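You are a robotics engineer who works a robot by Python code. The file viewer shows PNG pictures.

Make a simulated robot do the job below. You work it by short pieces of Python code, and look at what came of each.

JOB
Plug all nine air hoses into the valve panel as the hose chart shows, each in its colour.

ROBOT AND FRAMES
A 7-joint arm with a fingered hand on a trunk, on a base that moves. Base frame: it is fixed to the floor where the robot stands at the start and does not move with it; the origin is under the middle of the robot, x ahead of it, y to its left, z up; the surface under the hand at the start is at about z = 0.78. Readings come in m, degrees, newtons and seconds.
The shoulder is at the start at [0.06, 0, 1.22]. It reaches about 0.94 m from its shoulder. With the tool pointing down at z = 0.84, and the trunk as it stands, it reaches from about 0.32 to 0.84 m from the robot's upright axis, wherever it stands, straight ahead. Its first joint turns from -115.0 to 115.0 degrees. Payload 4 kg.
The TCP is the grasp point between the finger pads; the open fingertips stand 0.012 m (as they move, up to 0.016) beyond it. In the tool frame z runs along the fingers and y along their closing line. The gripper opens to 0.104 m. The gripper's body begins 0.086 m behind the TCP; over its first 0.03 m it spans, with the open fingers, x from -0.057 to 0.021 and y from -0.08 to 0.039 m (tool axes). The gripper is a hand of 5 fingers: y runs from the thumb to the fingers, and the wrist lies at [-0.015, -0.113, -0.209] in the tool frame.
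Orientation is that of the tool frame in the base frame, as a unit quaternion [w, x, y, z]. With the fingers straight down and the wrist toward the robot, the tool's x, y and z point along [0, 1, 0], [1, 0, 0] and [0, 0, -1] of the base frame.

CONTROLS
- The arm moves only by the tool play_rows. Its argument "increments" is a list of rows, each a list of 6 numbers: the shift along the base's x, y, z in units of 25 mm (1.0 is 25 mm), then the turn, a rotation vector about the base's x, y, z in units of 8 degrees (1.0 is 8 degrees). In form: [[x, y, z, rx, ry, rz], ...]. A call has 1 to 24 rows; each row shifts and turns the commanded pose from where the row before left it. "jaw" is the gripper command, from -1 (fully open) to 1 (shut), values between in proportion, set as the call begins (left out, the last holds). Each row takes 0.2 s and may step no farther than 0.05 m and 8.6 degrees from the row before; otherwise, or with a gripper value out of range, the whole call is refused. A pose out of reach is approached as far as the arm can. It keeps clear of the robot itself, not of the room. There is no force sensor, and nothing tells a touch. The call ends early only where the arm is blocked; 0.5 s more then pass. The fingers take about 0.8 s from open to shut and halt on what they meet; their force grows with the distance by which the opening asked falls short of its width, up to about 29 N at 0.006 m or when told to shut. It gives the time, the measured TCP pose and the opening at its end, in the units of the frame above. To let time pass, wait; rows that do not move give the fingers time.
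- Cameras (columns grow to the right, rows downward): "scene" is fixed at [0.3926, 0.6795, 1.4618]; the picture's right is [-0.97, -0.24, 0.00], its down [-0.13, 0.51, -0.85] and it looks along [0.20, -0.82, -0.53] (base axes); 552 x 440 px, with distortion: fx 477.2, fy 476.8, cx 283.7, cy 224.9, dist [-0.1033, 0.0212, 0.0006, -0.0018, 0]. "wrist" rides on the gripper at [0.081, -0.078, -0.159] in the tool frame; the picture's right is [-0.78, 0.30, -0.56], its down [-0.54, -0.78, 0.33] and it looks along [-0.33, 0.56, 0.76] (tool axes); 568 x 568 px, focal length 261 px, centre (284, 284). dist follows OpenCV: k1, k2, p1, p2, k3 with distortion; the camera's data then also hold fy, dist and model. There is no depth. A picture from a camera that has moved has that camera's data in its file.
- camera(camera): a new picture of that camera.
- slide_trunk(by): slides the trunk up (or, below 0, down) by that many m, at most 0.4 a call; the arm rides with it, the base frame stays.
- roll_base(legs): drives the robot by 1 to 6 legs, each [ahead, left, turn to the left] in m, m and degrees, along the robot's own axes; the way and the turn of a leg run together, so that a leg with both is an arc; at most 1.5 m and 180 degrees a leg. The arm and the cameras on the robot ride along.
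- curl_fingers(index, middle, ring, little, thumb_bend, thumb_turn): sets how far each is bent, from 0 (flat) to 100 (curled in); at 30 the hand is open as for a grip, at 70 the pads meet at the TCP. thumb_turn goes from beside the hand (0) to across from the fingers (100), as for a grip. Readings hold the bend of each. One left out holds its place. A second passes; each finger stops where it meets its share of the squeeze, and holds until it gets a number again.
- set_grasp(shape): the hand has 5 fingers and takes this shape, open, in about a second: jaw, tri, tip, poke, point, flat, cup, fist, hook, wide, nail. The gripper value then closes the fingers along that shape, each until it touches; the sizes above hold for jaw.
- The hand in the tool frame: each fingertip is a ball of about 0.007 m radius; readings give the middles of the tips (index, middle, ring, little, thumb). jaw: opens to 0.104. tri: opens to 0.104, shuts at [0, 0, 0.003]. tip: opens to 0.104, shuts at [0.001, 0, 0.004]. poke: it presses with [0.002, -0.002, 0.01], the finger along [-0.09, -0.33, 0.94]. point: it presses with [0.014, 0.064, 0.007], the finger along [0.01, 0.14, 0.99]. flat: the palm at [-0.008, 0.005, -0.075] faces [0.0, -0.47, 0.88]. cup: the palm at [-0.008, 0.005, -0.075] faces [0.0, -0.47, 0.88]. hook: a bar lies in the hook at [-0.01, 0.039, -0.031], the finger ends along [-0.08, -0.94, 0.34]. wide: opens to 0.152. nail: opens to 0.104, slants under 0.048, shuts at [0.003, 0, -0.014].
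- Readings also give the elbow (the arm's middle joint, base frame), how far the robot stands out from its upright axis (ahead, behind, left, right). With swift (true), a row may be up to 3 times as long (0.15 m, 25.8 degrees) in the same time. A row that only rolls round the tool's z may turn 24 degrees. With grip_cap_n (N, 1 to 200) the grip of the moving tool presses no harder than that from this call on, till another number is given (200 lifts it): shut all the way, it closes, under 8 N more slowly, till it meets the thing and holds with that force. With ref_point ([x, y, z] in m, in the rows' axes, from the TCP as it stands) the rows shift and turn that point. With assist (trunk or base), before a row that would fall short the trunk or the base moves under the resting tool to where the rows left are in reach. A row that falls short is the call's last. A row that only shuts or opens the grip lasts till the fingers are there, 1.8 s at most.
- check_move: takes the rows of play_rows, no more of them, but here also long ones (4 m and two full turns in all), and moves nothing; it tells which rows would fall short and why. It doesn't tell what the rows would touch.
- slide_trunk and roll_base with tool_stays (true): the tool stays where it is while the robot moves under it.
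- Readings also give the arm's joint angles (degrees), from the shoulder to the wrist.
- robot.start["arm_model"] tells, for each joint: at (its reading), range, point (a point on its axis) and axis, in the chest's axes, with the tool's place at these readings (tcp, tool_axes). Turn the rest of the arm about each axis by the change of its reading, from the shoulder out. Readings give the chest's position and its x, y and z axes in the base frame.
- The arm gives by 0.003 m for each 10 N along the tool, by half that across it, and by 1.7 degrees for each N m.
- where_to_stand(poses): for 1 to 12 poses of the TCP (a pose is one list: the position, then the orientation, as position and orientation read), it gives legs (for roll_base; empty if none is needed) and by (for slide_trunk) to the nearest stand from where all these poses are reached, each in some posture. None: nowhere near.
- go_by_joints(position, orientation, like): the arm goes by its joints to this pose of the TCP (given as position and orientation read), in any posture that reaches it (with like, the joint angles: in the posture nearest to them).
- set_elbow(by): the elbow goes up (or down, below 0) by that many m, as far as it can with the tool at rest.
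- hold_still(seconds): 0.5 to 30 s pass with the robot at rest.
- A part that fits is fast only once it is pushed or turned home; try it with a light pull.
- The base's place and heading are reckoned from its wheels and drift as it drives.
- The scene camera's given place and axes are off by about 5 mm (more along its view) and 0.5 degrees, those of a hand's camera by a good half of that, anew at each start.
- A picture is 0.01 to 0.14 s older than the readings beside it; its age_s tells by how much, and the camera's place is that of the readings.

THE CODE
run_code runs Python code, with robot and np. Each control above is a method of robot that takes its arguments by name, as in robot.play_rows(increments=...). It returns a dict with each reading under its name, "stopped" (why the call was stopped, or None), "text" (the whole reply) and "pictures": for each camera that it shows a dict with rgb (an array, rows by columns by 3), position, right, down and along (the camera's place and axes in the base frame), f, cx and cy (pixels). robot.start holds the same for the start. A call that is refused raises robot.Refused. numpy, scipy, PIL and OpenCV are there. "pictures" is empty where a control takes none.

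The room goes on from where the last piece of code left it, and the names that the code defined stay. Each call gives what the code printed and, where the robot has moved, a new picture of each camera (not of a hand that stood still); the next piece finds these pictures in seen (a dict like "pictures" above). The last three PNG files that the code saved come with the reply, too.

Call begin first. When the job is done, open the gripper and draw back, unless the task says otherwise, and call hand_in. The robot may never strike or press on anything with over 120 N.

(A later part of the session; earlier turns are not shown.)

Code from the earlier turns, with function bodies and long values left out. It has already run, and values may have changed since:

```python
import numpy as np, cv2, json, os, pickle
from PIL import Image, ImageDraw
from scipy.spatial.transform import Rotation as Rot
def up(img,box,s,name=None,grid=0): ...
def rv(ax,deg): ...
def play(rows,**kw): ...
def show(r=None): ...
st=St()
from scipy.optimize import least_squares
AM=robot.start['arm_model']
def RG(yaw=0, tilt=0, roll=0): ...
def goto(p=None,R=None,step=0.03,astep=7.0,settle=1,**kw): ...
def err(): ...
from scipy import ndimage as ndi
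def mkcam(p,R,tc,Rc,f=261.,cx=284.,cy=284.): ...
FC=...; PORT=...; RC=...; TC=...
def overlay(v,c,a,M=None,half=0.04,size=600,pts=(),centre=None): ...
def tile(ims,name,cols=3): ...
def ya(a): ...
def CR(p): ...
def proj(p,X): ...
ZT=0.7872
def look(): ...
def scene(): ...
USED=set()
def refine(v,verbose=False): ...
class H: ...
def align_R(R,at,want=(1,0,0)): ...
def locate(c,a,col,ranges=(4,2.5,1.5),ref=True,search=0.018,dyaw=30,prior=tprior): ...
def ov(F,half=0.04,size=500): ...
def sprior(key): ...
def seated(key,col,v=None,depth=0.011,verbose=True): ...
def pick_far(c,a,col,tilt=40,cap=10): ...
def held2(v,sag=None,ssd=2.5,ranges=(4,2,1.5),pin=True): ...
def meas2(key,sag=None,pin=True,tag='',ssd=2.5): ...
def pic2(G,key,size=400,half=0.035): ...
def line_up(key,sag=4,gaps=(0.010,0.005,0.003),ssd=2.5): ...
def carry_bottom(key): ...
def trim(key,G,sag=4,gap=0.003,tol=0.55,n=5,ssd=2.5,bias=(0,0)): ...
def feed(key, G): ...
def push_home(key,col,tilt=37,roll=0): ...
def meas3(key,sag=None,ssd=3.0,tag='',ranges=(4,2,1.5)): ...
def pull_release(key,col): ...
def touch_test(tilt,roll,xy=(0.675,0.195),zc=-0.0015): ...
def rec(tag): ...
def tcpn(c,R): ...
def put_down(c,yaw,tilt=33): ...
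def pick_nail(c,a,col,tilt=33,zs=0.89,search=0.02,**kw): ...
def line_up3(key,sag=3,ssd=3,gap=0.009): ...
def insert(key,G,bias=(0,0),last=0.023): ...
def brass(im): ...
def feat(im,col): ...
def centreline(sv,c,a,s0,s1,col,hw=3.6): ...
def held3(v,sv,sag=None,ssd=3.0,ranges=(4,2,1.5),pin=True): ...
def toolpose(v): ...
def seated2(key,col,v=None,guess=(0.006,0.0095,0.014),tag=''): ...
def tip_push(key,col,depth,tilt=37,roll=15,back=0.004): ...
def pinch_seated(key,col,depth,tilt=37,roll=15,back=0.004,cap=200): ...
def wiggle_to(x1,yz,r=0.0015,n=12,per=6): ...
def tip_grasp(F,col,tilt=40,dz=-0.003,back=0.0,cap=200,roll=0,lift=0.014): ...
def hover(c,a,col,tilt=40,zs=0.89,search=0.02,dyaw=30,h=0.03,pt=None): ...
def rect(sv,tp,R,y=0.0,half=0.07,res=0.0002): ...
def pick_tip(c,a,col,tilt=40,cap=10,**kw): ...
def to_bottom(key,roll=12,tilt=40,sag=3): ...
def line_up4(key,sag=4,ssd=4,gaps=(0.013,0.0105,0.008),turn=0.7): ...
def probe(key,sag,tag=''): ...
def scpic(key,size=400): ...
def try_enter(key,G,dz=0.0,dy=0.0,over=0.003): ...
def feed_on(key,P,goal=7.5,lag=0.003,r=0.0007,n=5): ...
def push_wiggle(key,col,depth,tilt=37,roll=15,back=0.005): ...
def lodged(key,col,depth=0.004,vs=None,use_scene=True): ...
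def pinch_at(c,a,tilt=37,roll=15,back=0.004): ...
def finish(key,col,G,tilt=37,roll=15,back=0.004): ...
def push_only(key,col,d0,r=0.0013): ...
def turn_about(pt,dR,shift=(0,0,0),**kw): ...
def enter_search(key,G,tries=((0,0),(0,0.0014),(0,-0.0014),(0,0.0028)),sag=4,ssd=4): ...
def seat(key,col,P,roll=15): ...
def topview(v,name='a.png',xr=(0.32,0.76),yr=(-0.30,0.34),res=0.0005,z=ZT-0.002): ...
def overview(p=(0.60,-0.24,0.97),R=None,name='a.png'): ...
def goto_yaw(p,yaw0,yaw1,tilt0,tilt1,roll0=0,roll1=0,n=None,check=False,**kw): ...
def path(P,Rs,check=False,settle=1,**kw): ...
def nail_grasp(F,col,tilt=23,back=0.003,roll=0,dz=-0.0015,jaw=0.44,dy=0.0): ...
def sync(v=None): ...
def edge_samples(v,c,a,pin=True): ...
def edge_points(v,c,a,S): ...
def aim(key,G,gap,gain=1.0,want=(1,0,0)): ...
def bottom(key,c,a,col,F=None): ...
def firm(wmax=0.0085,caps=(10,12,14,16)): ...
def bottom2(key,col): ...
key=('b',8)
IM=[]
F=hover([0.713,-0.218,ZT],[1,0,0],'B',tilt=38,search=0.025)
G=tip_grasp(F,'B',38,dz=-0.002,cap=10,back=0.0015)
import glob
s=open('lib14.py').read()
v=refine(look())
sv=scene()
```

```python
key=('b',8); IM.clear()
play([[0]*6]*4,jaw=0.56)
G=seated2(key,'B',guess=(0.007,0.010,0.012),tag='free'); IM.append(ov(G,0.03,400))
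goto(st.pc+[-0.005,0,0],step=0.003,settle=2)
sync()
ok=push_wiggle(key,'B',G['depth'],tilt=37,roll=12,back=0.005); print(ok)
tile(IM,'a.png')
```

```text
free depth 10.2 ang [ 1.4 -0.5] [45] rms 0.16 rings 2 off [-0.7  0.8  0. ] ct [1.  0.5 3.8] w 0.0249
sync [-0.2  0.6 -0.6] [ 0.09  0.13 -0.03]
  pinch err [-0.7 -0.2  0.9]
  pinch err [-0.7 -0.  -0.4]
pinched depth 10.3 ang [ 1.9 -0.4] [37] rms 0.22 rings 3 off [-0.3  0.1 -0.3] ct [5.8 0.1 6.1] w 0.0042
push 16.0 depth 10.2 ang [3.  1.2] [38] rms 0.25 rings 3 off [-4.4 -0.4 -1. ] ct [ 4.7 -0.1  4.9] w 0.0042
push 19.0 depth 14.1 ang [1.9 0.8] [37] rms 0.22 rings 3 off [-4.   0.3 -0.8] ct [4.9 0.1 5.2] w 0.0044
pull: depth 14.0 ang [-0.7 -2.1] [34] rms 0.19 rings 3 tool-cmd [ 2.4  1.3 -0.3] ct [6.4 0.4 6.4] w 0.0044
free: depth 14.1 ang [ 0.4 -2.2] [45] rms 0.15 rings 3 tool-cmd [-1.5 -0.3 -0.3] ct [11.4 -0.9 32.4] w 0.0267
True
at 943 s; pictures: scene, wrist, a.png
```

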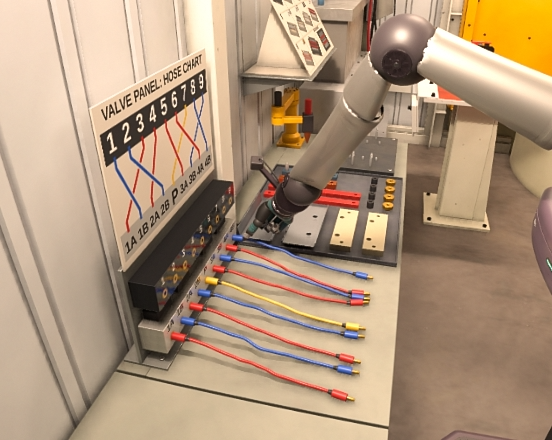

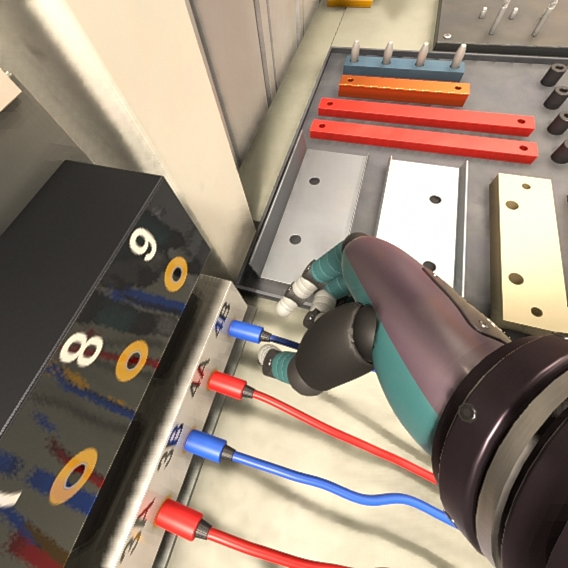

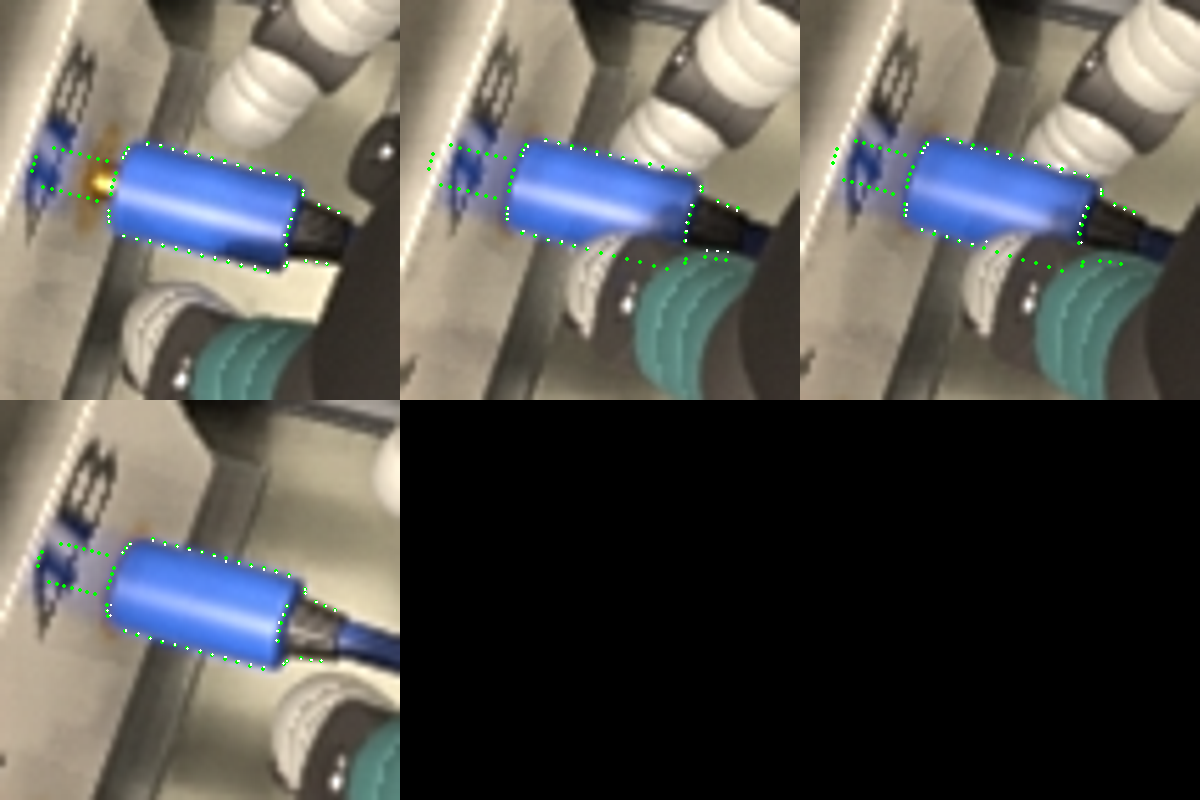

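```python
goto([0.66,st.pc[1],0.93],step=0.015,settle=0)
goto([0.55,-0.12,0.98],RG(0,25),settle=2)
print(np.array(AM['range']))
sv=scene(); topview(sv,'b.png')
for tl in (22,30,38):
    print(tl,goto_yaw([0.43,0.074,0.83],0,180,25,tl,check=True)[:600])
print(goto_yaw([0.43,0.074,0.83],0,-180,25,25,check=True)[:900])
show()
```

```text
[[-112.  112.]
 [ -18.  155.]
 [-147.  147.]
 [   2.  152.]
 [-164.  164.]
 [-115.  115.]
 [-172.  172.]]
22 every row is in reach
fingertips at the last pose, as now bent (base frame): [[0.428, 0.094, 0.826], [0.455, 0.07, 0.869], [0.473, 0.067, 0.871], [0.486, 0.066, 0.873], [0.428, 0.053, 0.828]]
30 every row is in reach
fingertips at the last pose, as now bent (base frame): [[0.427, 0.094, 0.826], [0.461, 0.07, 0.865], [0.478, 0.067, 0.864], [0.491, 0.066, 0.865], [0.428, 0.053, 0.828]]
38 every row is in reach
fingertips at the last pose, as now bent (base frame): [[0.427, 0.094, 0.826], [0.465, 0.07, 0.861], [0.483, 0.067, 0.857], [0.496, 0.066, 0.856], [0.428, 0.053, 0.828]]
every row is in reach
fingertips at the last pose, as now bent (base frame): [[0.427, 0.094, 0.826], [0.457, 0.07, 0.868], [0.475, 0.067, 0.868], [0.488, 0.066, 0.87], [0.428, 0.053, 0.828]]
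{'t': 947.7, 'position': [0.5504, -0.1206, 0.9792], 'orientation': [0.0, 0.976, -0.001, 0.219], 'grip_width': 0.0267, 'bend': [60.0, 93.0, 95.0, 96.0, 59.0, 100.0], 'joint angles': [-15.8, 44.6, -20.2, 112.5, 97.8, -24.7, -0.8], 'elbow': [0.2966, 0.0662, 1.472]}
at 948 s; pictures: scene, wrist, b.png
```

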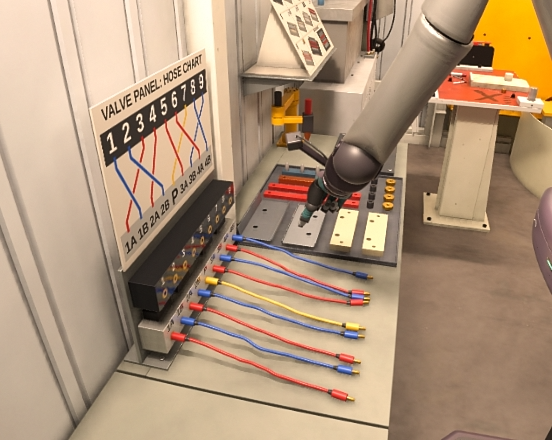

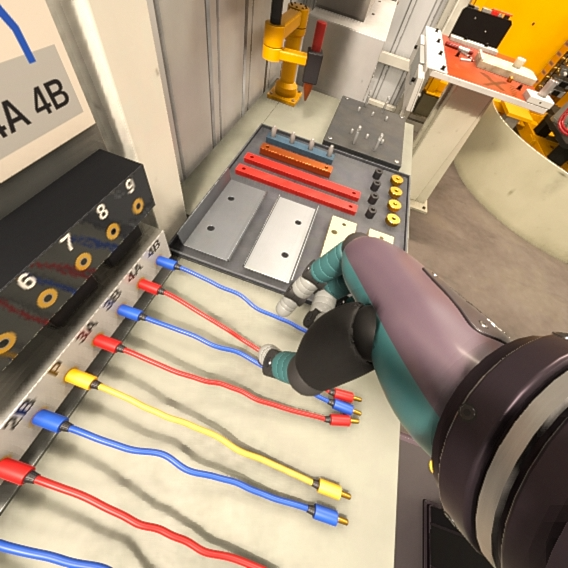

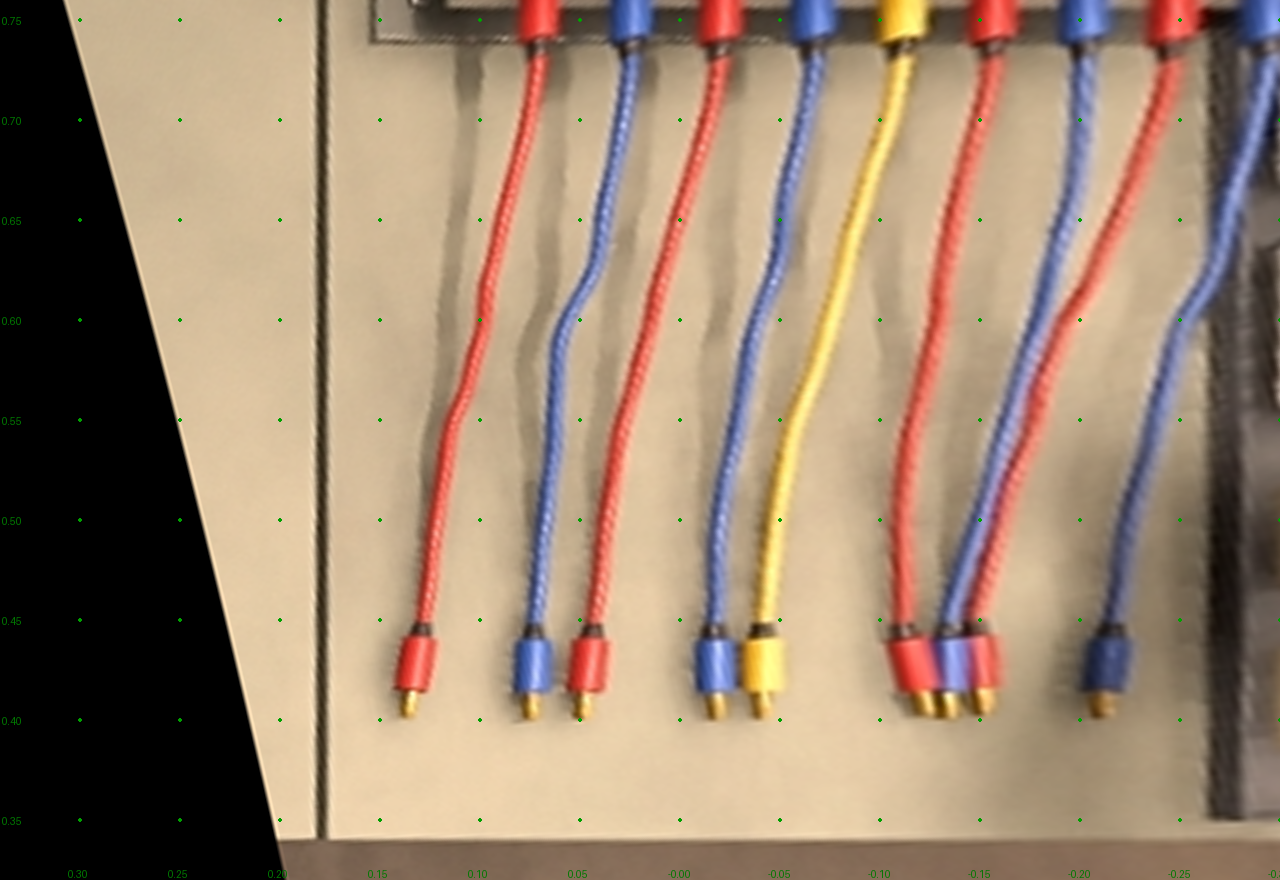

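```python
goto([0.58,0.08,0.97],RG(0,30),settle=0)
goto_yaw([0.50,0.12,0.92],0,-90,30,34); show()
goto_yaw([0.44,0.13,0.87],-90,-180,34,38); show(); print(err())
```

```text
{'t': 953.4, 'position': [0.4995, 0.1221, 0.9205], 'orientation': [-0.21, -0.675, 0.677, -0.206], 'grip_width': 0.0267, 'bend': [60.0, 93.0, 95.0, 96.0, 59.0, 100.0], 'joint angles': [-13.3, 77.2, 23.8, 55.1, 151.5, -101.4, 49.4], 'elbow': [0.3927, 0.0764, 1.2942]}
{'t': 956.8, 'position': [0.4387, 0.1292, 0.8703], 'orientation': [-0.329, 0.0, 0.944, -0.002], 'grip_width': 0.0267, 'bend': [60.0, 93.0, 95.0, 96.0, 59.0, 100.0], 'joint angles': [34.6, 97.5, 66.1, 75.1, 143.0, -72.5, 124.4], 'elbow': [0.3464, -0.1964, 1.1748]}
(array([-1.3, -0.8,  0.3]), array([-0.22,  0.43,  0.07]))
at 957 s; pictures: scene, wrist
```

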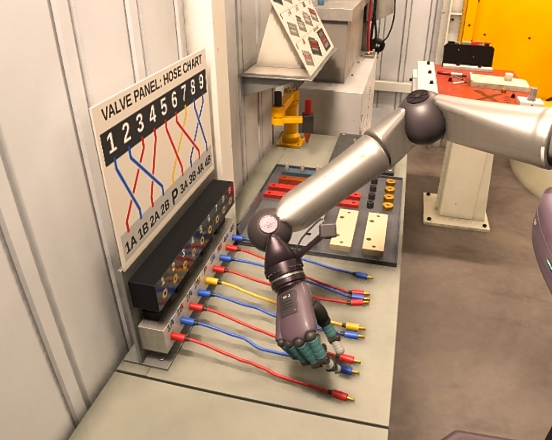

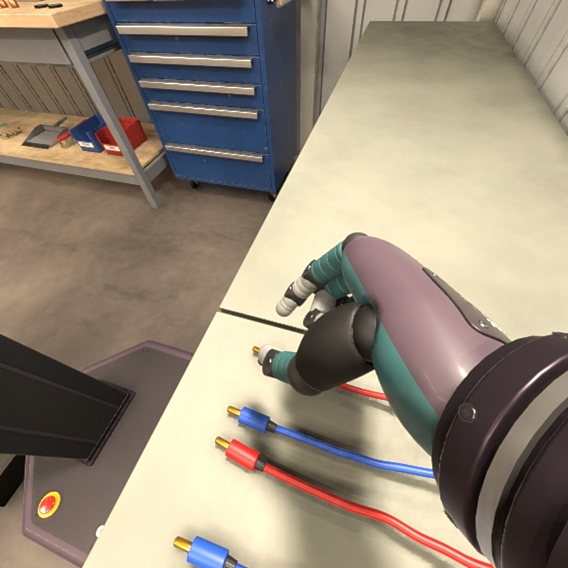

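```python
IM.clear()
F=hover([0.428,0.132,ZT],rv([0,0,1],173)@np.array([1.,0,0]),'R',tilt=38)
print(F['ok'])
if F['ok']:
    G=tip_grasp(F,'R',38,dz=-0.0015,cap=10,back=0.0015); IM.append(ov(G,size=400))
tile(IM,'a.png'); show()
```

```text
locate 0.89 [0.4279 0.1351 0.7871] [169.8   0. ] [53] 0.2 off [-0.3  0.4  0.4]
True
grasp: touch [0.3 1.  4.1] tip h [2.2 2.9] c0 [ 0.7 -0.8  6.2] w 0.0058 ct [-0.6 -0.8  4.6] tips above plug 1.4 ang [175.2   1.9] [50] 0.21 True
{'t': 965.5, 'position': [0.4323, 0.1346, 0.8053], 'orientation': [-0.328, 0.083, 0.941, 0.028], 'grip_width': 0.0058, 'bend': [65.0, 99.0, 100.0, 100.0, 66.0, 100.0], 'joint angles': [37.6, 104.0, 61.9, 74.9, 141.6, -61.8, 125.2], 'elbow': [0.3269, -0.2068, 1.1363]}
at 966 s; pictures: scene, wrist, a.png
```

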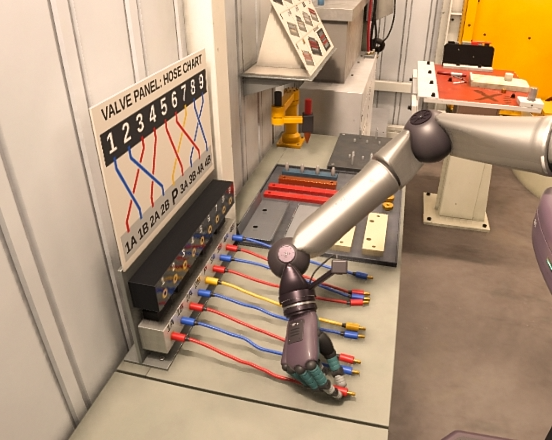

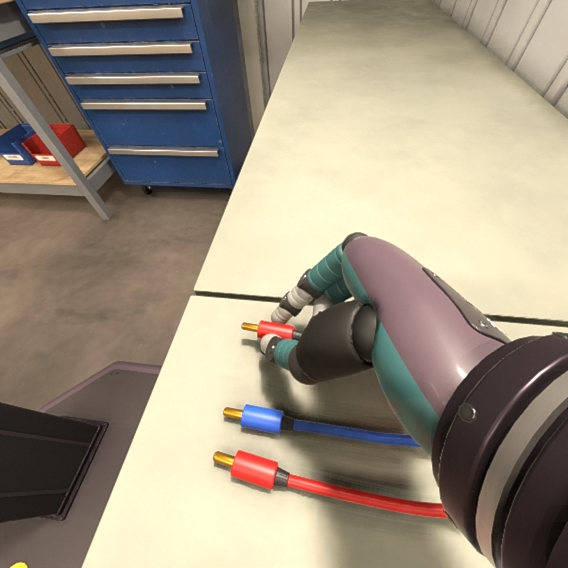

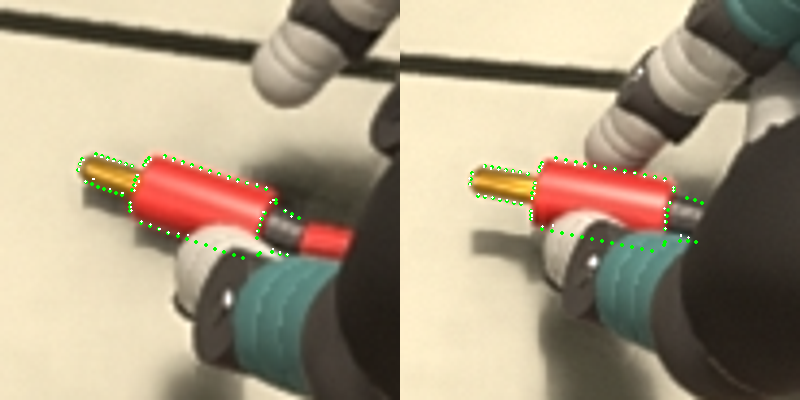

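```python
src='''
from scipy.interpolate import PchipInterpolator
def hand_yaw(sgn):
    y=np.degrees(np.arctan2(-st.Rc[0,1]*-1,-st.Rc[1,1]))
    return y if y*sgn>-60 else y+360*sgn
def plan_top(kb,key,sgn,tilt=38,roll=8,lat=(0.085,0.12,0.03),zz=(0.84,0.885,0.922),xx=(0.458,0.535,0.62),tilt0=38):
    yb=PORT[('b',kb)][1]; P=PORT[key]; y0=hand_yaw(sgn); c0=st.pc+st.Rc@H.ct
    Ri=align_R(RG(0,tilt,roll),H.at0*0.5+H.at*0.5); dR=RG(0,tilt,roll).T@Ri
    W=np.array([c0,[xx[0],yb+sgn*lat[0],zz[0]],[xx[1],yb+sgn*lat[1],zz[1]],[xx[2],P[1]+sgn*lat[2],zz[2]],P+[-0.027-0.028,0,0]])
    f=PchipInterpolator([0,0.27,0.52,0.76,1],W); Ps=[];Rs=[]; n=44
    for s in np.linspace(0,1,n+1)[1:]:
        u=np.clip((s-0.03)/0.95,0,1); k=np.clip((s-0.6)/0.4,0,1)
        R=RG(y0*(1-u),tilt0+(tilt-tilt0)*k,roll*k)@Rot.from_rotvec(Rot.from_matrix(dR).as_rotvec()*k).as_matrix()
        Ps.append(f(s)-R@H.ct); Rs.append(R)
    return Ps,Rs
def peek(tag='',sag=None,ssd=6):
    v=look(); H.tm=(v['tips'][0]+v['tips'][4])/2; G=held2(v,sag,ssd,ranges=(8,5,3,1.5)); G['ok']=G['n'][0]>=28 and G['rms']<0.35
    print(tag,'ct',(G['ct']*1e3).round(1),'at',G['at'],'ang',ya(G['a']),'sag %.1f'%G['sag'],G['n'],round(G['rms'],2),'w',st.r['grip_width'],'q',st.r['joint angles'])
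    if G['ok']: H.ct,H.at=G['ct'],G['at']
    IM.append(ov(G,size=400)); return G
'''
open('lib27.py','w').write(src); exec(src)
print(hand_yaw(-1))
key=('t',2); IM.clear()
Ps,Rs=plan_top(0,key,-1)
print(path(Ps,Rs,check=True))
```

```text
-190.2
every row is in reach
fingertips at the last pose, as now bent (base frame): [[0.686, 0.021, 0.935], [0.642, 0.031, 0.981], [0.624, 0.034, 0.976], [0.612, 0.036, 0.974], [0.686, 0.044, 0.94]]
at 966 s; pictures: scene, wrist
```

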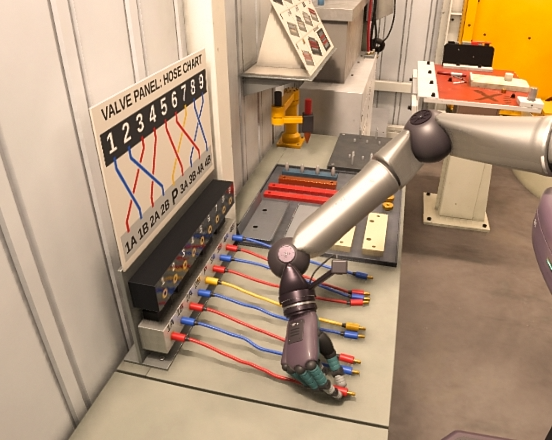

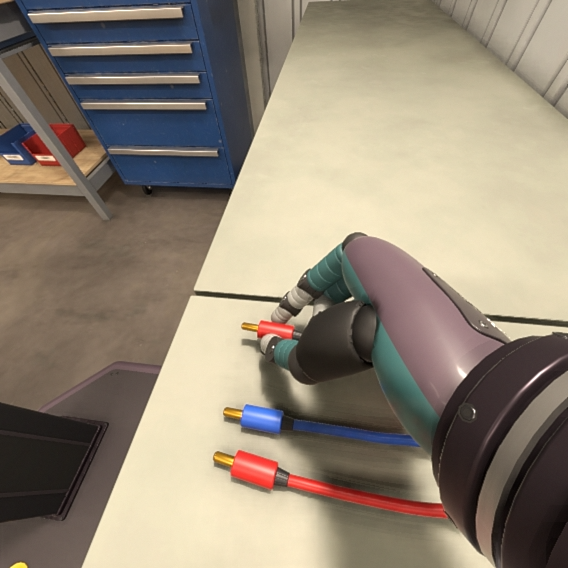

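```python
path(Ps[:11],Rs[:11],settle=2); G=peek('q1')
if G['ok']:
    path(Ps[11:23],Rs[11:23],settle=2); G=peek('q2')
tile(IM,'a.png')
```

```text
q1 ct [-0.3 -1.1  4.3] at [ 0.8335 -0.0911  0.545 ] ang [-141.    5.] sag 4.8 [49] 0.23 w 0.0058 q [24.6, 99.0, 62.2, 56.6, 134.6, -98.7, 95.0]
q2 ct [-0.  -1.2  5.3] at [ 0.8736 -0.0349  0.4853] ang [-89.7   9.2] sag 8.9 [50] 0.2 w 0.0059 q [5.1, 86.7, 42.8, 52.2, 123.7, -108.1, 49.9]
at 972 s; pictures: scene, wrist, a.png
```

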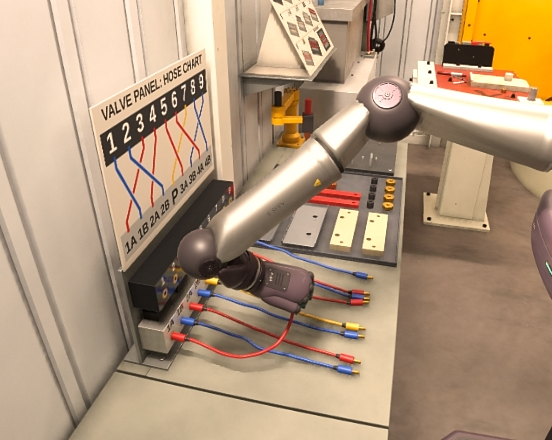

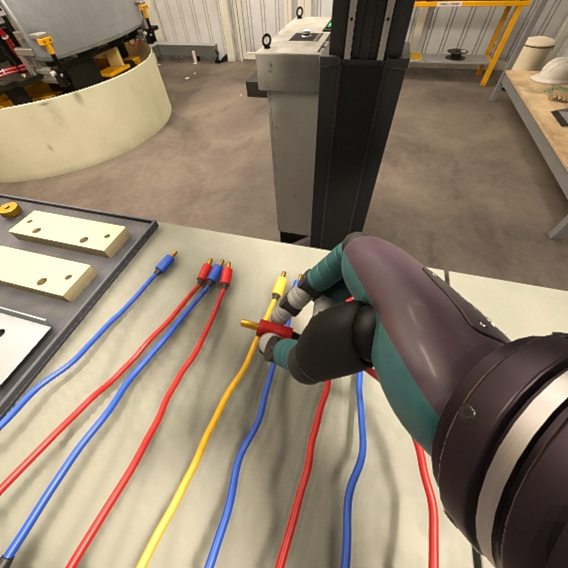

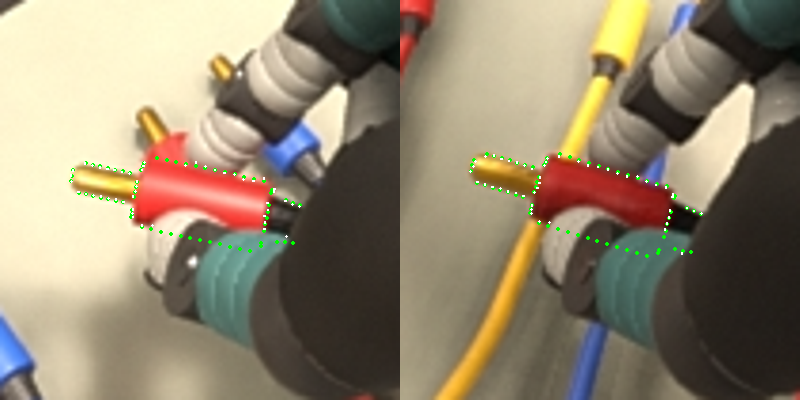

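```python
IM.clear()
path(Ps[23:34],Rs[23:34],settle=2); G=peek('q3')
if G['ok']:
    path(Ps[34:],Rs[34:],settle=2); G=peek('q4')
tile(IM,'a.png'); show()
```

```text
q3 ct [-0.2 -1.1  5.4] at [ 0.8681 -0.0315  0.4954] ang [-41.4   8.2] sag 8.3 [49] 0.19 w 0.0059 q [3.9, 74.7, 39.2, 71.4, 98.7, -90.9, 23.6]
q4 ct [-0.5 -1.2  4.7] at [ 0.8606 -0.0712  0.5043] ang [0.7 7.4] sag 7.6 [46] 0.23 w 0.0058 q [10.8, 66.8, 38.0, 85.8, 77.3, -64.1, 6.1]
{'t': 977.4, 'position': [0.682, 0.0307, 0.9392], 'orientation': [-0.058, 0.945, -0.042, 0.32], 'grip_width': 0.0058, 'bend': [65.0, 99.0, 100.0, 100.0, 66.0, 100.0], 'joint angles': [10.8, 66.8, 38.0, 85.8, 77.3, -64.1, 6.1], 'elbow': [0.3781, -0.0573, 1.3558]}
at 977 s; pictures: scene, wrist, a.png
```

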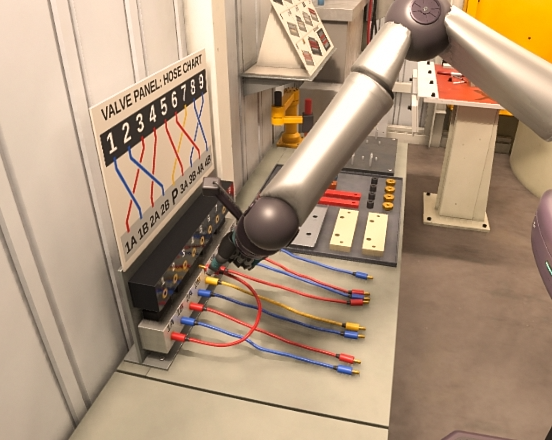

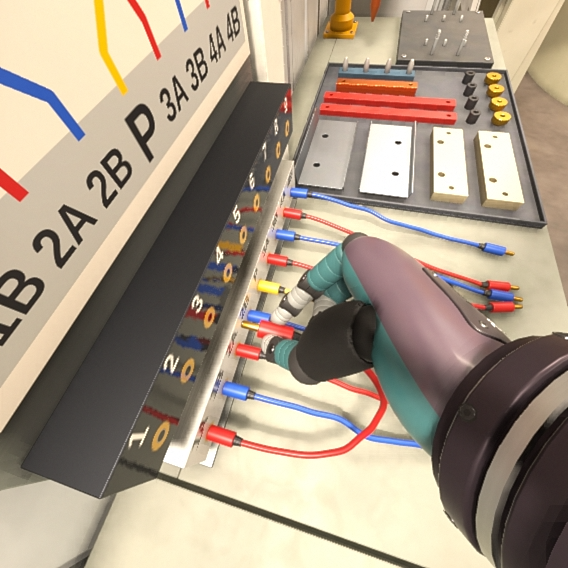

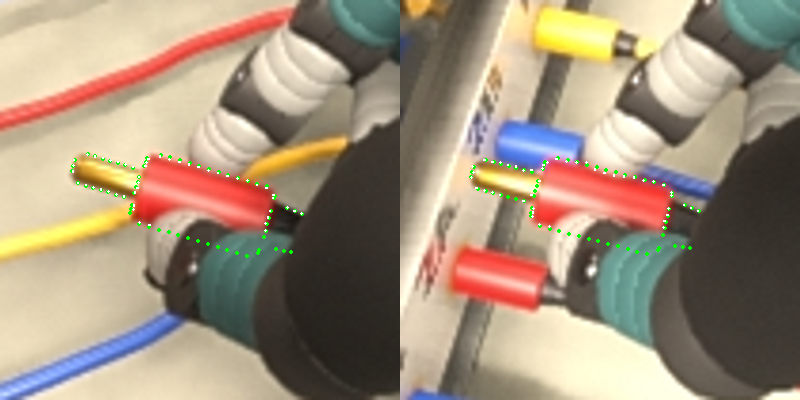

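```python
IM.clear()
Ri=align_R(st.Rc,H.at); 
goto(PORT[key]+[-0.027-0.022,0,0]-Ri@H.ct,Ri,step=0.004,astep=3,settle=3)
G=line_up4(key,sag=7,ssd=4)
tile(IM,'a.png')
```

```text
A tip-port [-22.1   0.2   2.4] ang [-0.6  3.7] | wrist only [-22.1   0.2   2.4] [-0.7  3.1] sag 11.1 [48, [(20, -0.2, 0.23, 0.0), (-27, 0.4, 0.1, -0.04)]] rms 0.23 rings 1 ct [-0.2 -1.2  5.1] w 0.0059
B0 tip-port [-12.2  -0.6  -1.4] ang [-0.6 -0.6] | wrist only [-12.2  -0.4  -0.6] [-0.4  0.3] sag 9.6 [49, [(20, -0.4, 0.22, 0.04), (-27, 0.1, 0.11, 0.02)]] rms 0.26 rings 0 ct [-0.5 -1.2  5.3] w 0.0059
B1 tip-port [-10.9  -0.1  -1.3] ang [-1.  -1.3] | wrist only [-10.8   0.4   0.4] [-0.4  0.7] sag 8.9 [48, [(20, -0.7, 0.21, 0.07), (-27, 0.1, 0.13, 0.02)]] rms 0.26 rings 0 ct [-0.7 -1.   5.7] w 0.0059
B2 tip-port [-7.8  0.1 -0.1] ang [-1.3 -2.1] | wrist only [-7.7  1.   2.9] [-0.5  0.2] sag 8.1 [48, [(20, -1.2, 0.21, 0.13), (-27, 0.5, 0.14, -0.05)]] rms 0.28 rings 0 ct [-1.2 -0.6  6.7] w 0.0059
at 982 s; pictures: scene, wrist, a.png
```

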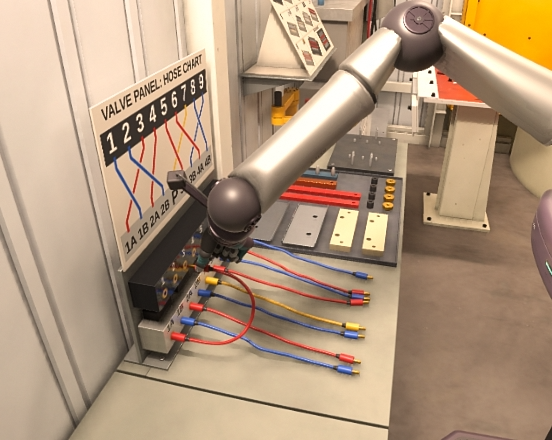

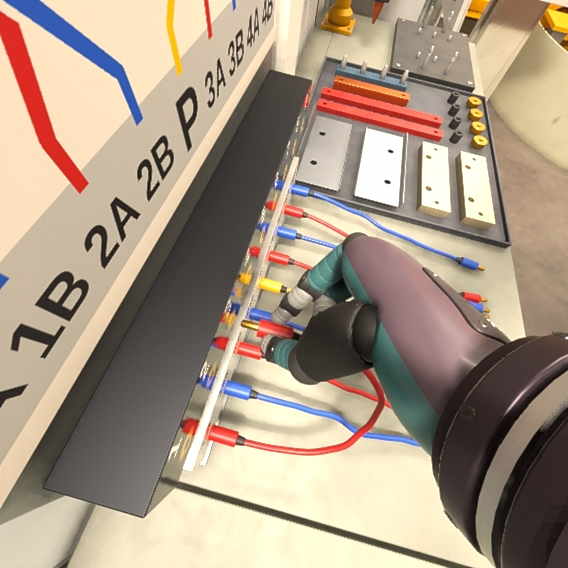

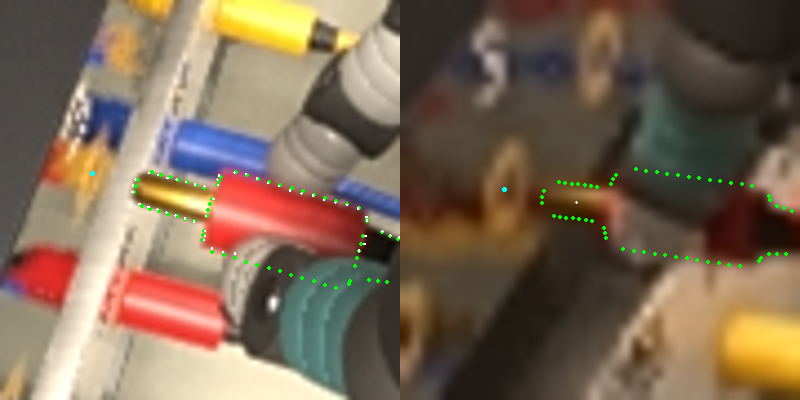

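```python
IM.clear(); ims=[]; ims2=[]
p0=st.pc.copy(); REC=[]
for dx in (0,-0.007,-0.014,-0.024):
    goto(p0+[dx,-0.0008,-0.0025],step=0.004,settle=3)
    v=refine(look()); sv=scene(); H.tm=(v['tips'][0]+v['tips'][4])/2
    G=held3(v,sv,9,4); G0=held2(v,9,4); REC.append((v,sv,G,G0))
    print(dx,((G['tip']-PORT[key])*1e3).round(1),ya(G['a']),G['n'],'| w',((G0['tip']-PORT[key])*1e3).round(1),ya(G0['a']),(G0['ct']*1e3).round(1),v['nring'],((v['tp']-st.pc)*1e3).round(1))
    ims.append(overlay(sv,G0['c'],G0['a'],half=0.035,size=400,pts=[PORT[key]],centre=G0['tip']-G0['a']*0.004))
    ims2.append(overlay(sv,G0['c'],None,half=0.035,size=400,centre=G0['tip']-G0['a']*0.004))
tile(ims+ims2,'a.png',4)
```

```text
0 [-8.2 -1.3 -1.8] [-2.6 -1.5] [48, [(20, -0.5, 0.18, 0.06), (-27, -0.1, 0.17, 0.07)]] | w [-8.1 -1.  -0.6] [-2.   0.5] [-0.1 -1.1  5.6] 0 [-0.4  0.6  0.6]
-0.007 [-13.9  -3.   -2. ] [-4.1 -1.1] [48, [(20, -0.8, 0.2, 0.11), (-27, 0.1, 0.17, 0.05)]] | w [-13.8  -2.4   0.2] [-3.2  1.6] [ 0.3 -1.3  5.5] 0 [ 0.7 -0.4  0.7]
-0.014 [-21.    0.    1.1] [-3.1  0.7] [49, [(20, 0.3, 0.2, -0.06), (-27, -0.8, 0.12, 0.16)]] | w [-20.9  -0.2   0.3] [-2.6  2.4] [ 0.1 -1.2  5.5] 0 [0.7 1.5 0.4]
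-0.024 [-31.4  -1.1  -1.5] [-1.9  0.4] [48, [(20, -0.7, 0.19, 0.08), (-27, -0.0, 0.25, 0.05)]] | w [-31.3  -0.6   0.6] [-1.   3.4] [-0.4 -1.1  5.6] 1 [0.8 0.4 0.6]
at 987 s; pictures: scene, wrist, a.png
```

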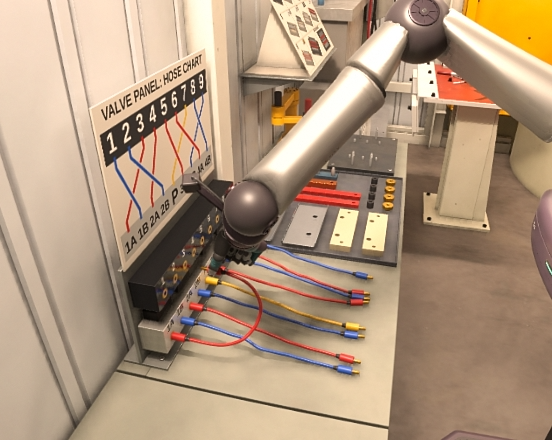

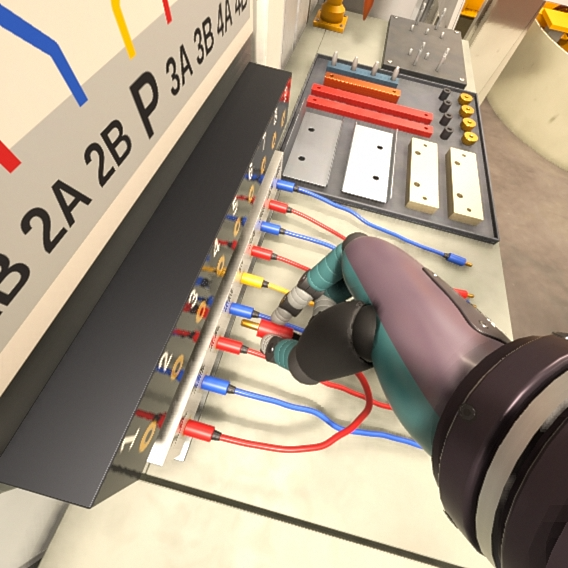

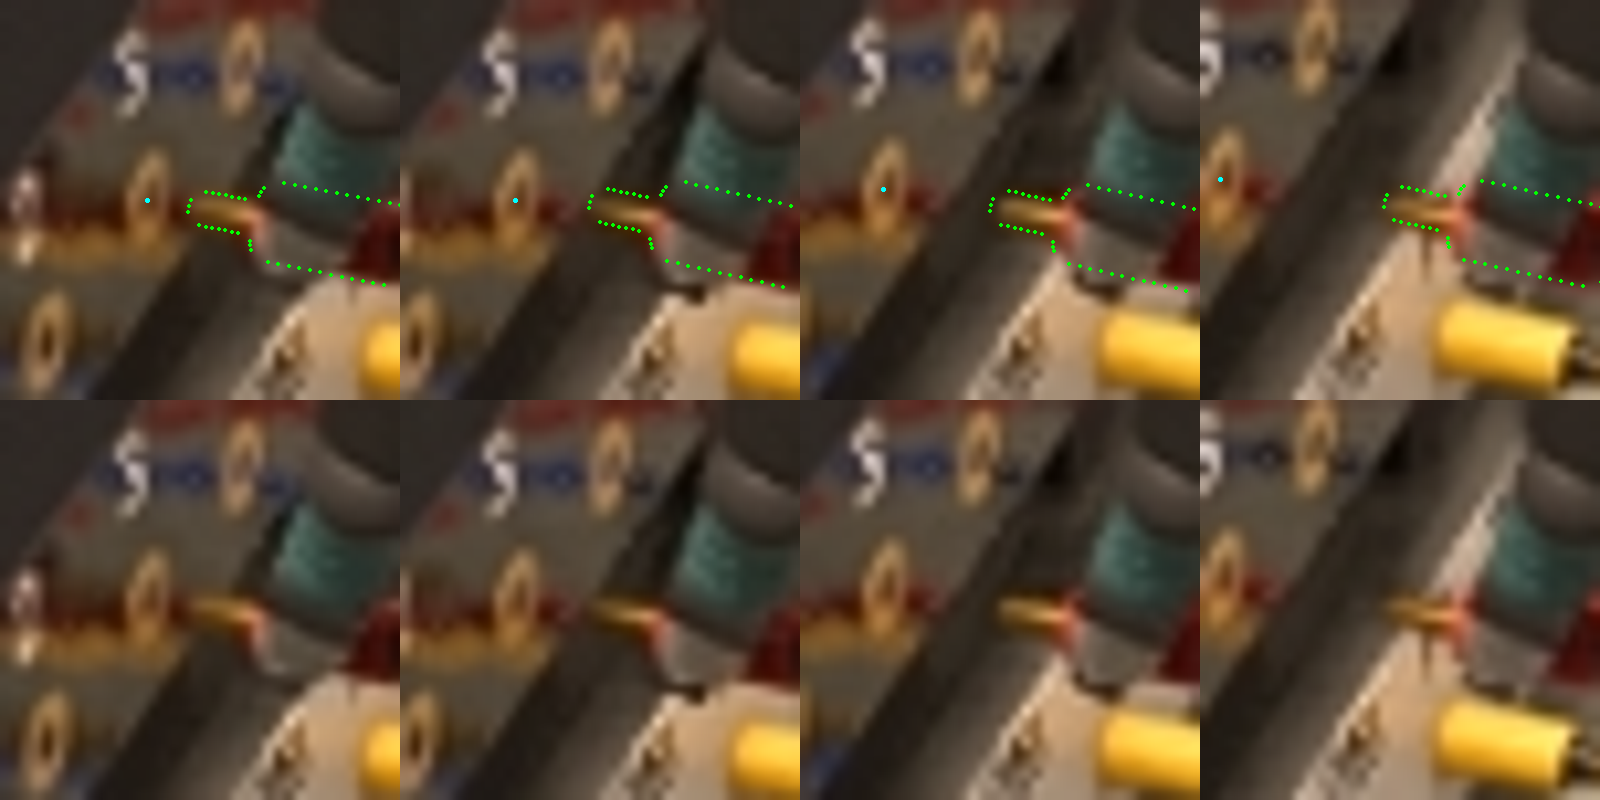

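```python
s=open('lib4.py').read(); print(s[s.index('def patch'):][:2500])
rows=[]
for v,sv,G,G0 in REC:
    xs=np.arange(0.15,-0.25,-0.00025); zs=np.arange(0.972,0.915,-0.00025); Y,Z=np.meshgrid(xs,zs)
    uv=proj(v,np.c_[np.full(Y.size,0.7402),Y.ravel(),Z.ravel()]).reshape(*Y.shape,2).astype(np.float32)
    im=cv2.remap(v['rgb'],uv[...,0],uv[...,1],cv2.INTER_CUBIC)
    for k in range(9): cv2.circle(im,(int((0.15-PORT[('t',k)][1])/0.00025),int((0.972-0.9353)/0.00025)),2,(0,255,255),-1)
    rows.append(im)
Image.fromarray(np.vstack(rows)).save('a.png')
```

```text
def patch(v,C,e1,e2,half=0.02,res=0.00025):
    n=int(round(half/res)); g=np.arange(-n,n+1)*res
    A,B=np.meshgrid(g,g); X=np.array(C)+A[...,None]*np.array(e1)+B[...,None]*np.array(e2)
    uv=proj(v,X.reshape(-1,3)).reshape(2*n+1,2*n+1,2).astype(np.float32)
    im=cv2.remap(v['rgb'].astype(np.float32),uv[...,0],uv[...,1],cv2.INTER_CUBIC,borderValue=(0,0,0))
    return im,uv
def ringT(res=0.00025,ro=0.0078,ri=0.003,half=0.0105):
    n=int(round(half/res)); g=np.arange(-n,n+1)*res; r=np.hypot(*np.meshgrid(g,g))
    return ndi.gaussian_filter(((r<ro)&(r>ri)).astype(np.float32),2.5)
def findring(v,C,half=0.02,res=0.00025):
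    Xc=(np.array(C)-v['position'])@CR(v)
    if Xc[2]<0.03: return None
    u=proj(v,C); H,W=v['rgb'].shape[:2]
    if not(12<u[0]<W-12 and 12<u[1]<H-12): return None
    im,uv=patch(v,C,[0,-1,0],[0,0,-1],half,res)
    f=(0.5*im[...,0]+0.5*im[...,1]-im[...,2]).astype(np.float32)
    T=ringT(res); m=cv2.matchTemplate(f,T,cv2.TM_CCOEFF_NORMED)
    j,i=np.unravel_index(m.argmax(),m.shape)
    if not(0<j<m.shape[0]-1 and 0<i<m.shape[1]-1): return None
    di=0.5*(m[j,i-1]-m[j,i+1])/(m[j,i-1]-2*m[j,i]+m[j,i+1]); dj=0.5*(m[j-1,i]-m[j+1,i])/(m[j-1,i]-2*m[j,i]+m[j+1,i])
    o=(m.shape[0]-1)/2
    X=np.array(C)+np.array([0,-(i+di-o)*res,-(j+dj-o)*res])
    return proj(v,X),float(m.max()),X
at 987 s; pictures: a.png
```

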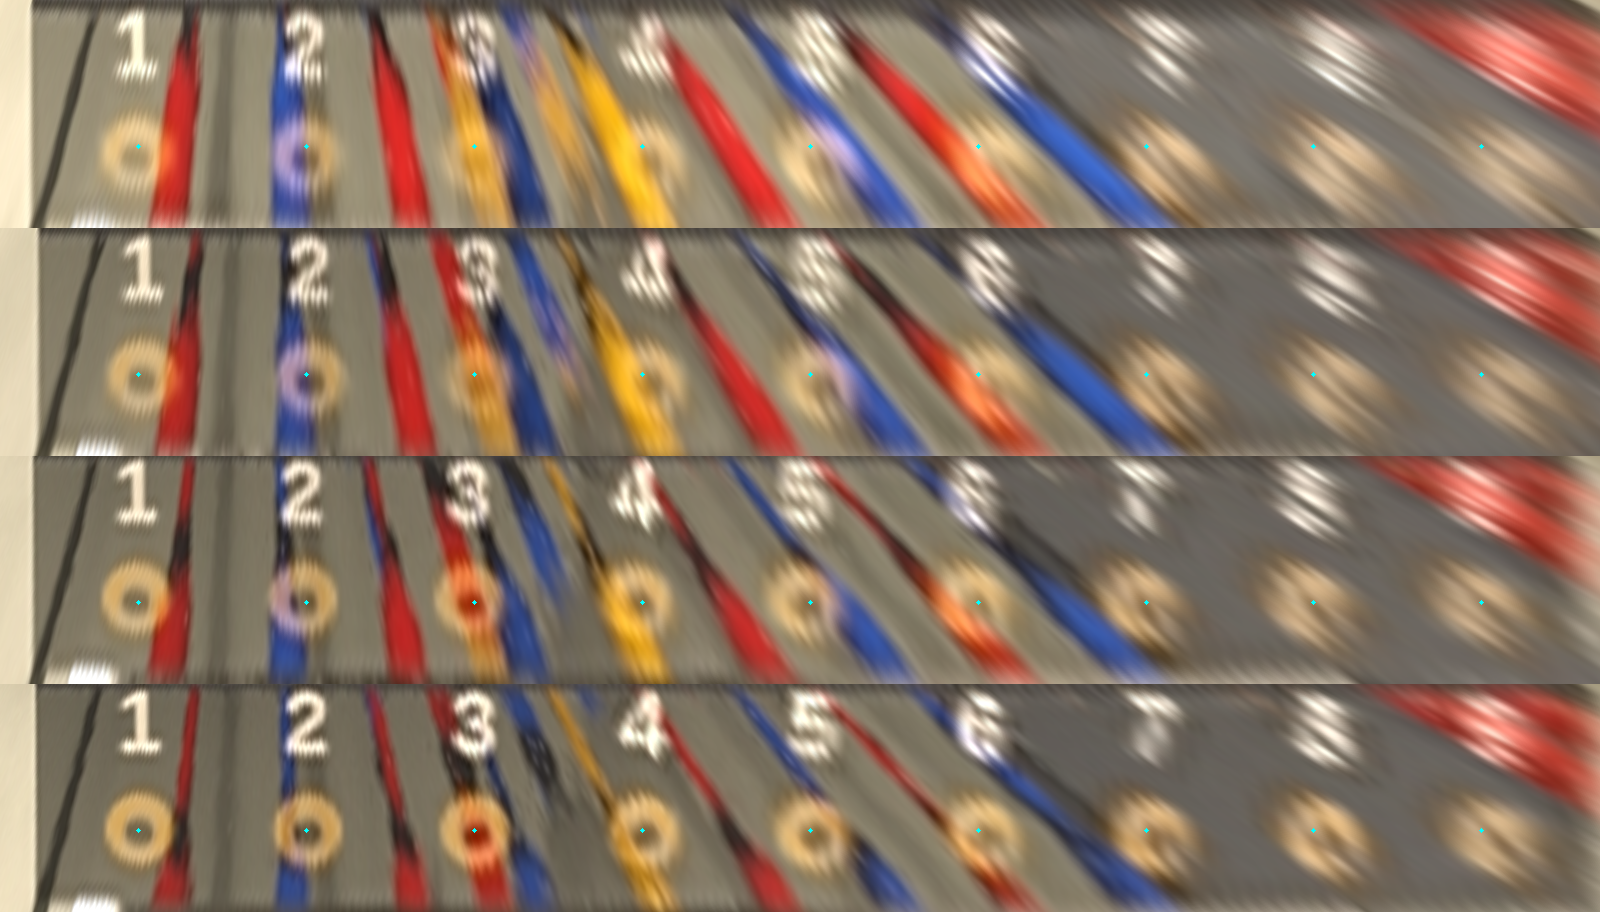

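```python
src='''
def ring_img(v,C,u0,v0,hw,ss=3,ro=0.0078,ri=0.003,psf=0.75):
    g=(np.arange(-hw*ss,hw*ss+1))/ss; U,V=np.meshgrid(u0+g,v0+g)
    d=np.stack([(U-v['cx'])/v['f'],(V-v['cy'])/v.get('fy',v['f']),np.ones_like(U)],-1)@CR(v).T
    t=(C[0]-v['position'][0])/d[...,0]; r=np.hypot(v['position'][1]+t*d[...,1]-C[1],v['position'][2]+t*d[...,2]-C[2])
    T=ndi.gaussian_filter(((r<ro)&(r>ri)).astype(np.float32),psf*ss); M=(r<0.0115).astype(np.float32)
    M=np.maximum(M,ndi.binary_dilation(r<ro,iterations=int(1.7*ss)))
    return U,V,T,M.astype(bool)
def findring2(v,C):
    Xc=(np.array(C)-v['position'])@CR(v)
    if Xc[2]<0.03: return None
    u=proj(v,C); Hh,W=v['rgb'].shape[:2]
    if not(16<u[0]<W-16 and 16<u[1]<Hh-16): return None
    hw=int(0.013*v['f']/Xc[2])+3; U,V,T,M=ring_img(v,C,u[0],u[1],hw,ss=2)
    if '_rb' not in v: im=v['rgb'].astype(np.float32); v['_rb']=0.55*im[...,0]+0.45*im[...,2]
    Um,Vm,Tm=U[M],V[M],T[M]; Tm=Tm-Tm.mean(); Tm/=np.linalg.norm(Tm)
    def sc(d):
        f=ndi.map_coordinates(v['_rb'],[Vm+d[1],Um+d[0]],order=1); f=f-f.mean(); return float(f@Tm/(np.linalg.norm(f)+1e-6))
    best=max(((sc((a,b)),a,b) for a in np.arange(-3,3.1,1) for b in np.arange(-3,3.1,1))); d=np.array(best[1:])
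    for h in (0.5,0.25,0.12,0.06):
        best=max(((sc(d+[a,b]),a,b) for a in (-h,0,h) for b in (-h,0,h))); d=d+best[1:]
    return u+d,best[0],d
def refine(v,verbose=False):
    ob=[]
    for key,C in PORT.items():
        if key in USED or key in SKIP: continue
        if np.linalg.norm(C-v['position'])>0.42: continue
        o=findring2(v,C)
        if verbose and o: print(key,o[2].round(2),round(o[1],2))
        if o and o[1]>0.62: ob.append((C,o[0],0.15+max(0,0.92-o[1])*1.2))
    def mk(x):
        R=Rot.from_rotvec(x[3:]*1e-3).as_matrix()@v['tR']; p=v['tp']+x[:3]*1e-3
        c_=mkcam(p,R,TC,RC,*FC); c_.update(rgb=v['rgb'],tp=p,tR=R,tips=v['tips']); return c_
    if not ob: v['nring']=0; return v
    sd=np.array([o[2] for o in ob])[:,None]
    f=lambda x: np.r_[((proj(mk(x),np.array([o[0] for o in ob]))-np.array([o[1] for o in ob]))/sd).ravel(),x[:3]/0.6,x[3:]/1.5]
    s=least_squares(f,np.zeros(6),loss='soft_l1'); w=mk(s.x); w['nring']=len(ob); w['dx']=s.x; w['rrms']=np.sqrt(np.mean((s.fun[:-6].reshape(-1,2)*sd)**2))
    if verbose: print('refine',len(ob),s.x.round(2),round(w['rrms'],2))
    return w
SKIP=set()
'''
refine_old=refine
open('lib28.py','w').write(src); exec(src)
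rows=[]
for (v,sv,G,G0),dx in zip(REC,(0,-0.007,-0.014,-0.024)):
    v=refine(v,True); print('off',((v['tp']-(p0+[dx,-0.0008,-0.0025]))*1e3).round(2))
    G=held3(v,sv,9,4); G0=held2(v,9,4)
    print(dx,((G['tip']-PORT[key])*1e3).round(1),ya(G['a']),G['n'],'| w',((G0['tip']-PORT[key])*1e3).round(1),ya(G0['a']),(G0['ct']*1e3).round(1))
    xs=np.arange(0.15,-0.25,-0.00025); zs=np.arange(0.972,0.915,-0.00025); Y,Z=np.meshgrid(xs,zs)
    uv=proj(v,np.c_[np.full(Y.size,0.7402),Y.ravel(),Z.ravel()]).reshape(*Y.shape,2).astype(np.float32)
    im=cv2.remap(v['rgb'],uv[...,0],uv[...,1],cv2.INTER_CUBIC); g=(0.55*im[...,0]+0.45*im[...,2]).astype(np.uint8); im=np.dstack([g,g,g])
    for k in range(9): cv2.circle(im,(int((0.15-PORT[('t',k)][1])/0.00025),int((0.972-0.9353)/0.00025)),2,(0,255,255),-1)
    rows.append(im)
Image.fromarray(np.vstack(rows)).save('a.png')
```

```text
('t', 0) [-0.25  2.87] 0.86
('t', 1) [0.37 1.07] 0.68
('t', 2) [-0.37  3.62] 0.68
('t', 3) [ 0.75 -0.13] 0.76
('t', 4) [0.38 0.43] 0.69
('t', 5) [ 0.63 -0.44] 0.85
('t', 6) [ 0.63 -0.44] 0.88
('t', 7) [0.62 0.57] 0.88
('t', 8) [0.31 1.07] 0.87
refine 9 [ 0.78 -1.03 -1.46 -4.64  0.12  0.03] 0.76
off [ 0.42 -0.46 -0.85]
0 [-7.4 -2.2 -2.6] [-2.7 -1.7] [48, [(20, -0.2, 0.18, 0.01), (-27, -0.4, 0.18, 0.09)]] | w [-7.3 -2.  -2.1] [-1.9  0.7] [-0.1 -1.   5.7]
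('t', 0) [ 0.69 -0.63] 0.86
('t', 1) [ 0.75 -1.07] 0.74
('t', 2) [0.12 1.38] 0.74
('t', 3) [ 0.94 -1.25] 0.81
('t', 4) [ 0.56 -0.31] 0.74
('t', 5) [ 0.69 -0.75] 0.9
('t', 6) [ 0.69 -0.81] 0.88
('t', 7) [ 0.56 -0.19] 0.89
('t', 8) [0.56 0.07] 0.91
refine 9 [ 0.42  0.52 -0.49 -1.82  0.1   0.54] 0.56
off [1.15 0.13 0.19]
-0.007 [-13.5  -2.1  -1.3] [-3.9 -0.9] [49, [(20, -0.3, 0.21, 0.05), (-27, -0.3, 0.17, 0.11)]] | w [-13.4  -1.9  -0.5] [-3.3  1.4] [ 0.2 -1.2  5.6]
('t', 0) [-1.19  2.43] 0.85
('t', 1) [-0.62  1.43] 0.74
('t', 2) [-0.88  2.25] 0.78
('t', 3) [-0.19  0.43] 0.87
('t', 4) [-0.75  2.07] 0.79
('t', 5) [-0.38  0.57] 0.88
('t', 6) [-0.44  0.69] 0.89
('t', 7) [-0.38  0.75] 0.88
('t', 8) [-0.25  0.75] 0.91
refine 9 [-0.03 -1.22 -0.24 -1.33  0.07 -0.13] 0.41
off [0.71 0.28 0.19]
-0.014 [-21.   -1.4   0.1] [-3.2  0.8] [49, [(20, 0.0, 0.21, -0.02), (-27, -0.6, 0.11, 0.13)]] | w [-20.9  -1.4   0.2] [-2.5  3.1] [ 0.1 -1.2  5.6]
('t', 0) [-0.31  0.81] 0.82
('t', 1) [ 0.25 -0.25] 0.73
('t', 2) [0.19 0.44] 0.81
('t', 3) [ 0.63 -1.07] 0.81
('t', 4) [-0.06  0.87] 0.81
('t', 5) [ 0.38 -0.81] 0.85
('t', 6) [ 0.25 -0.25] 0.88
('t', 7) [0.25 0.19] 0.88
('t', 8) [0.31 0.19] 0.91
refine 9 [ 0.31 -0.24 -0.5  -1.56  0.14  0.37] 0.45
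off [1.09 0.19 0.14]
-0.024 [-31.1  -1.3  -1.6] [-1.8  0.5] [48, [(20, -0.6, 0.19, 0.06), (-27, -0.2, 0.25, 0.07)]] | w [-30.9  -0.8   0.1] [-1.   3.4] [-0.4 -1.1  5.6]
at 987 s; pictures: a.png
```

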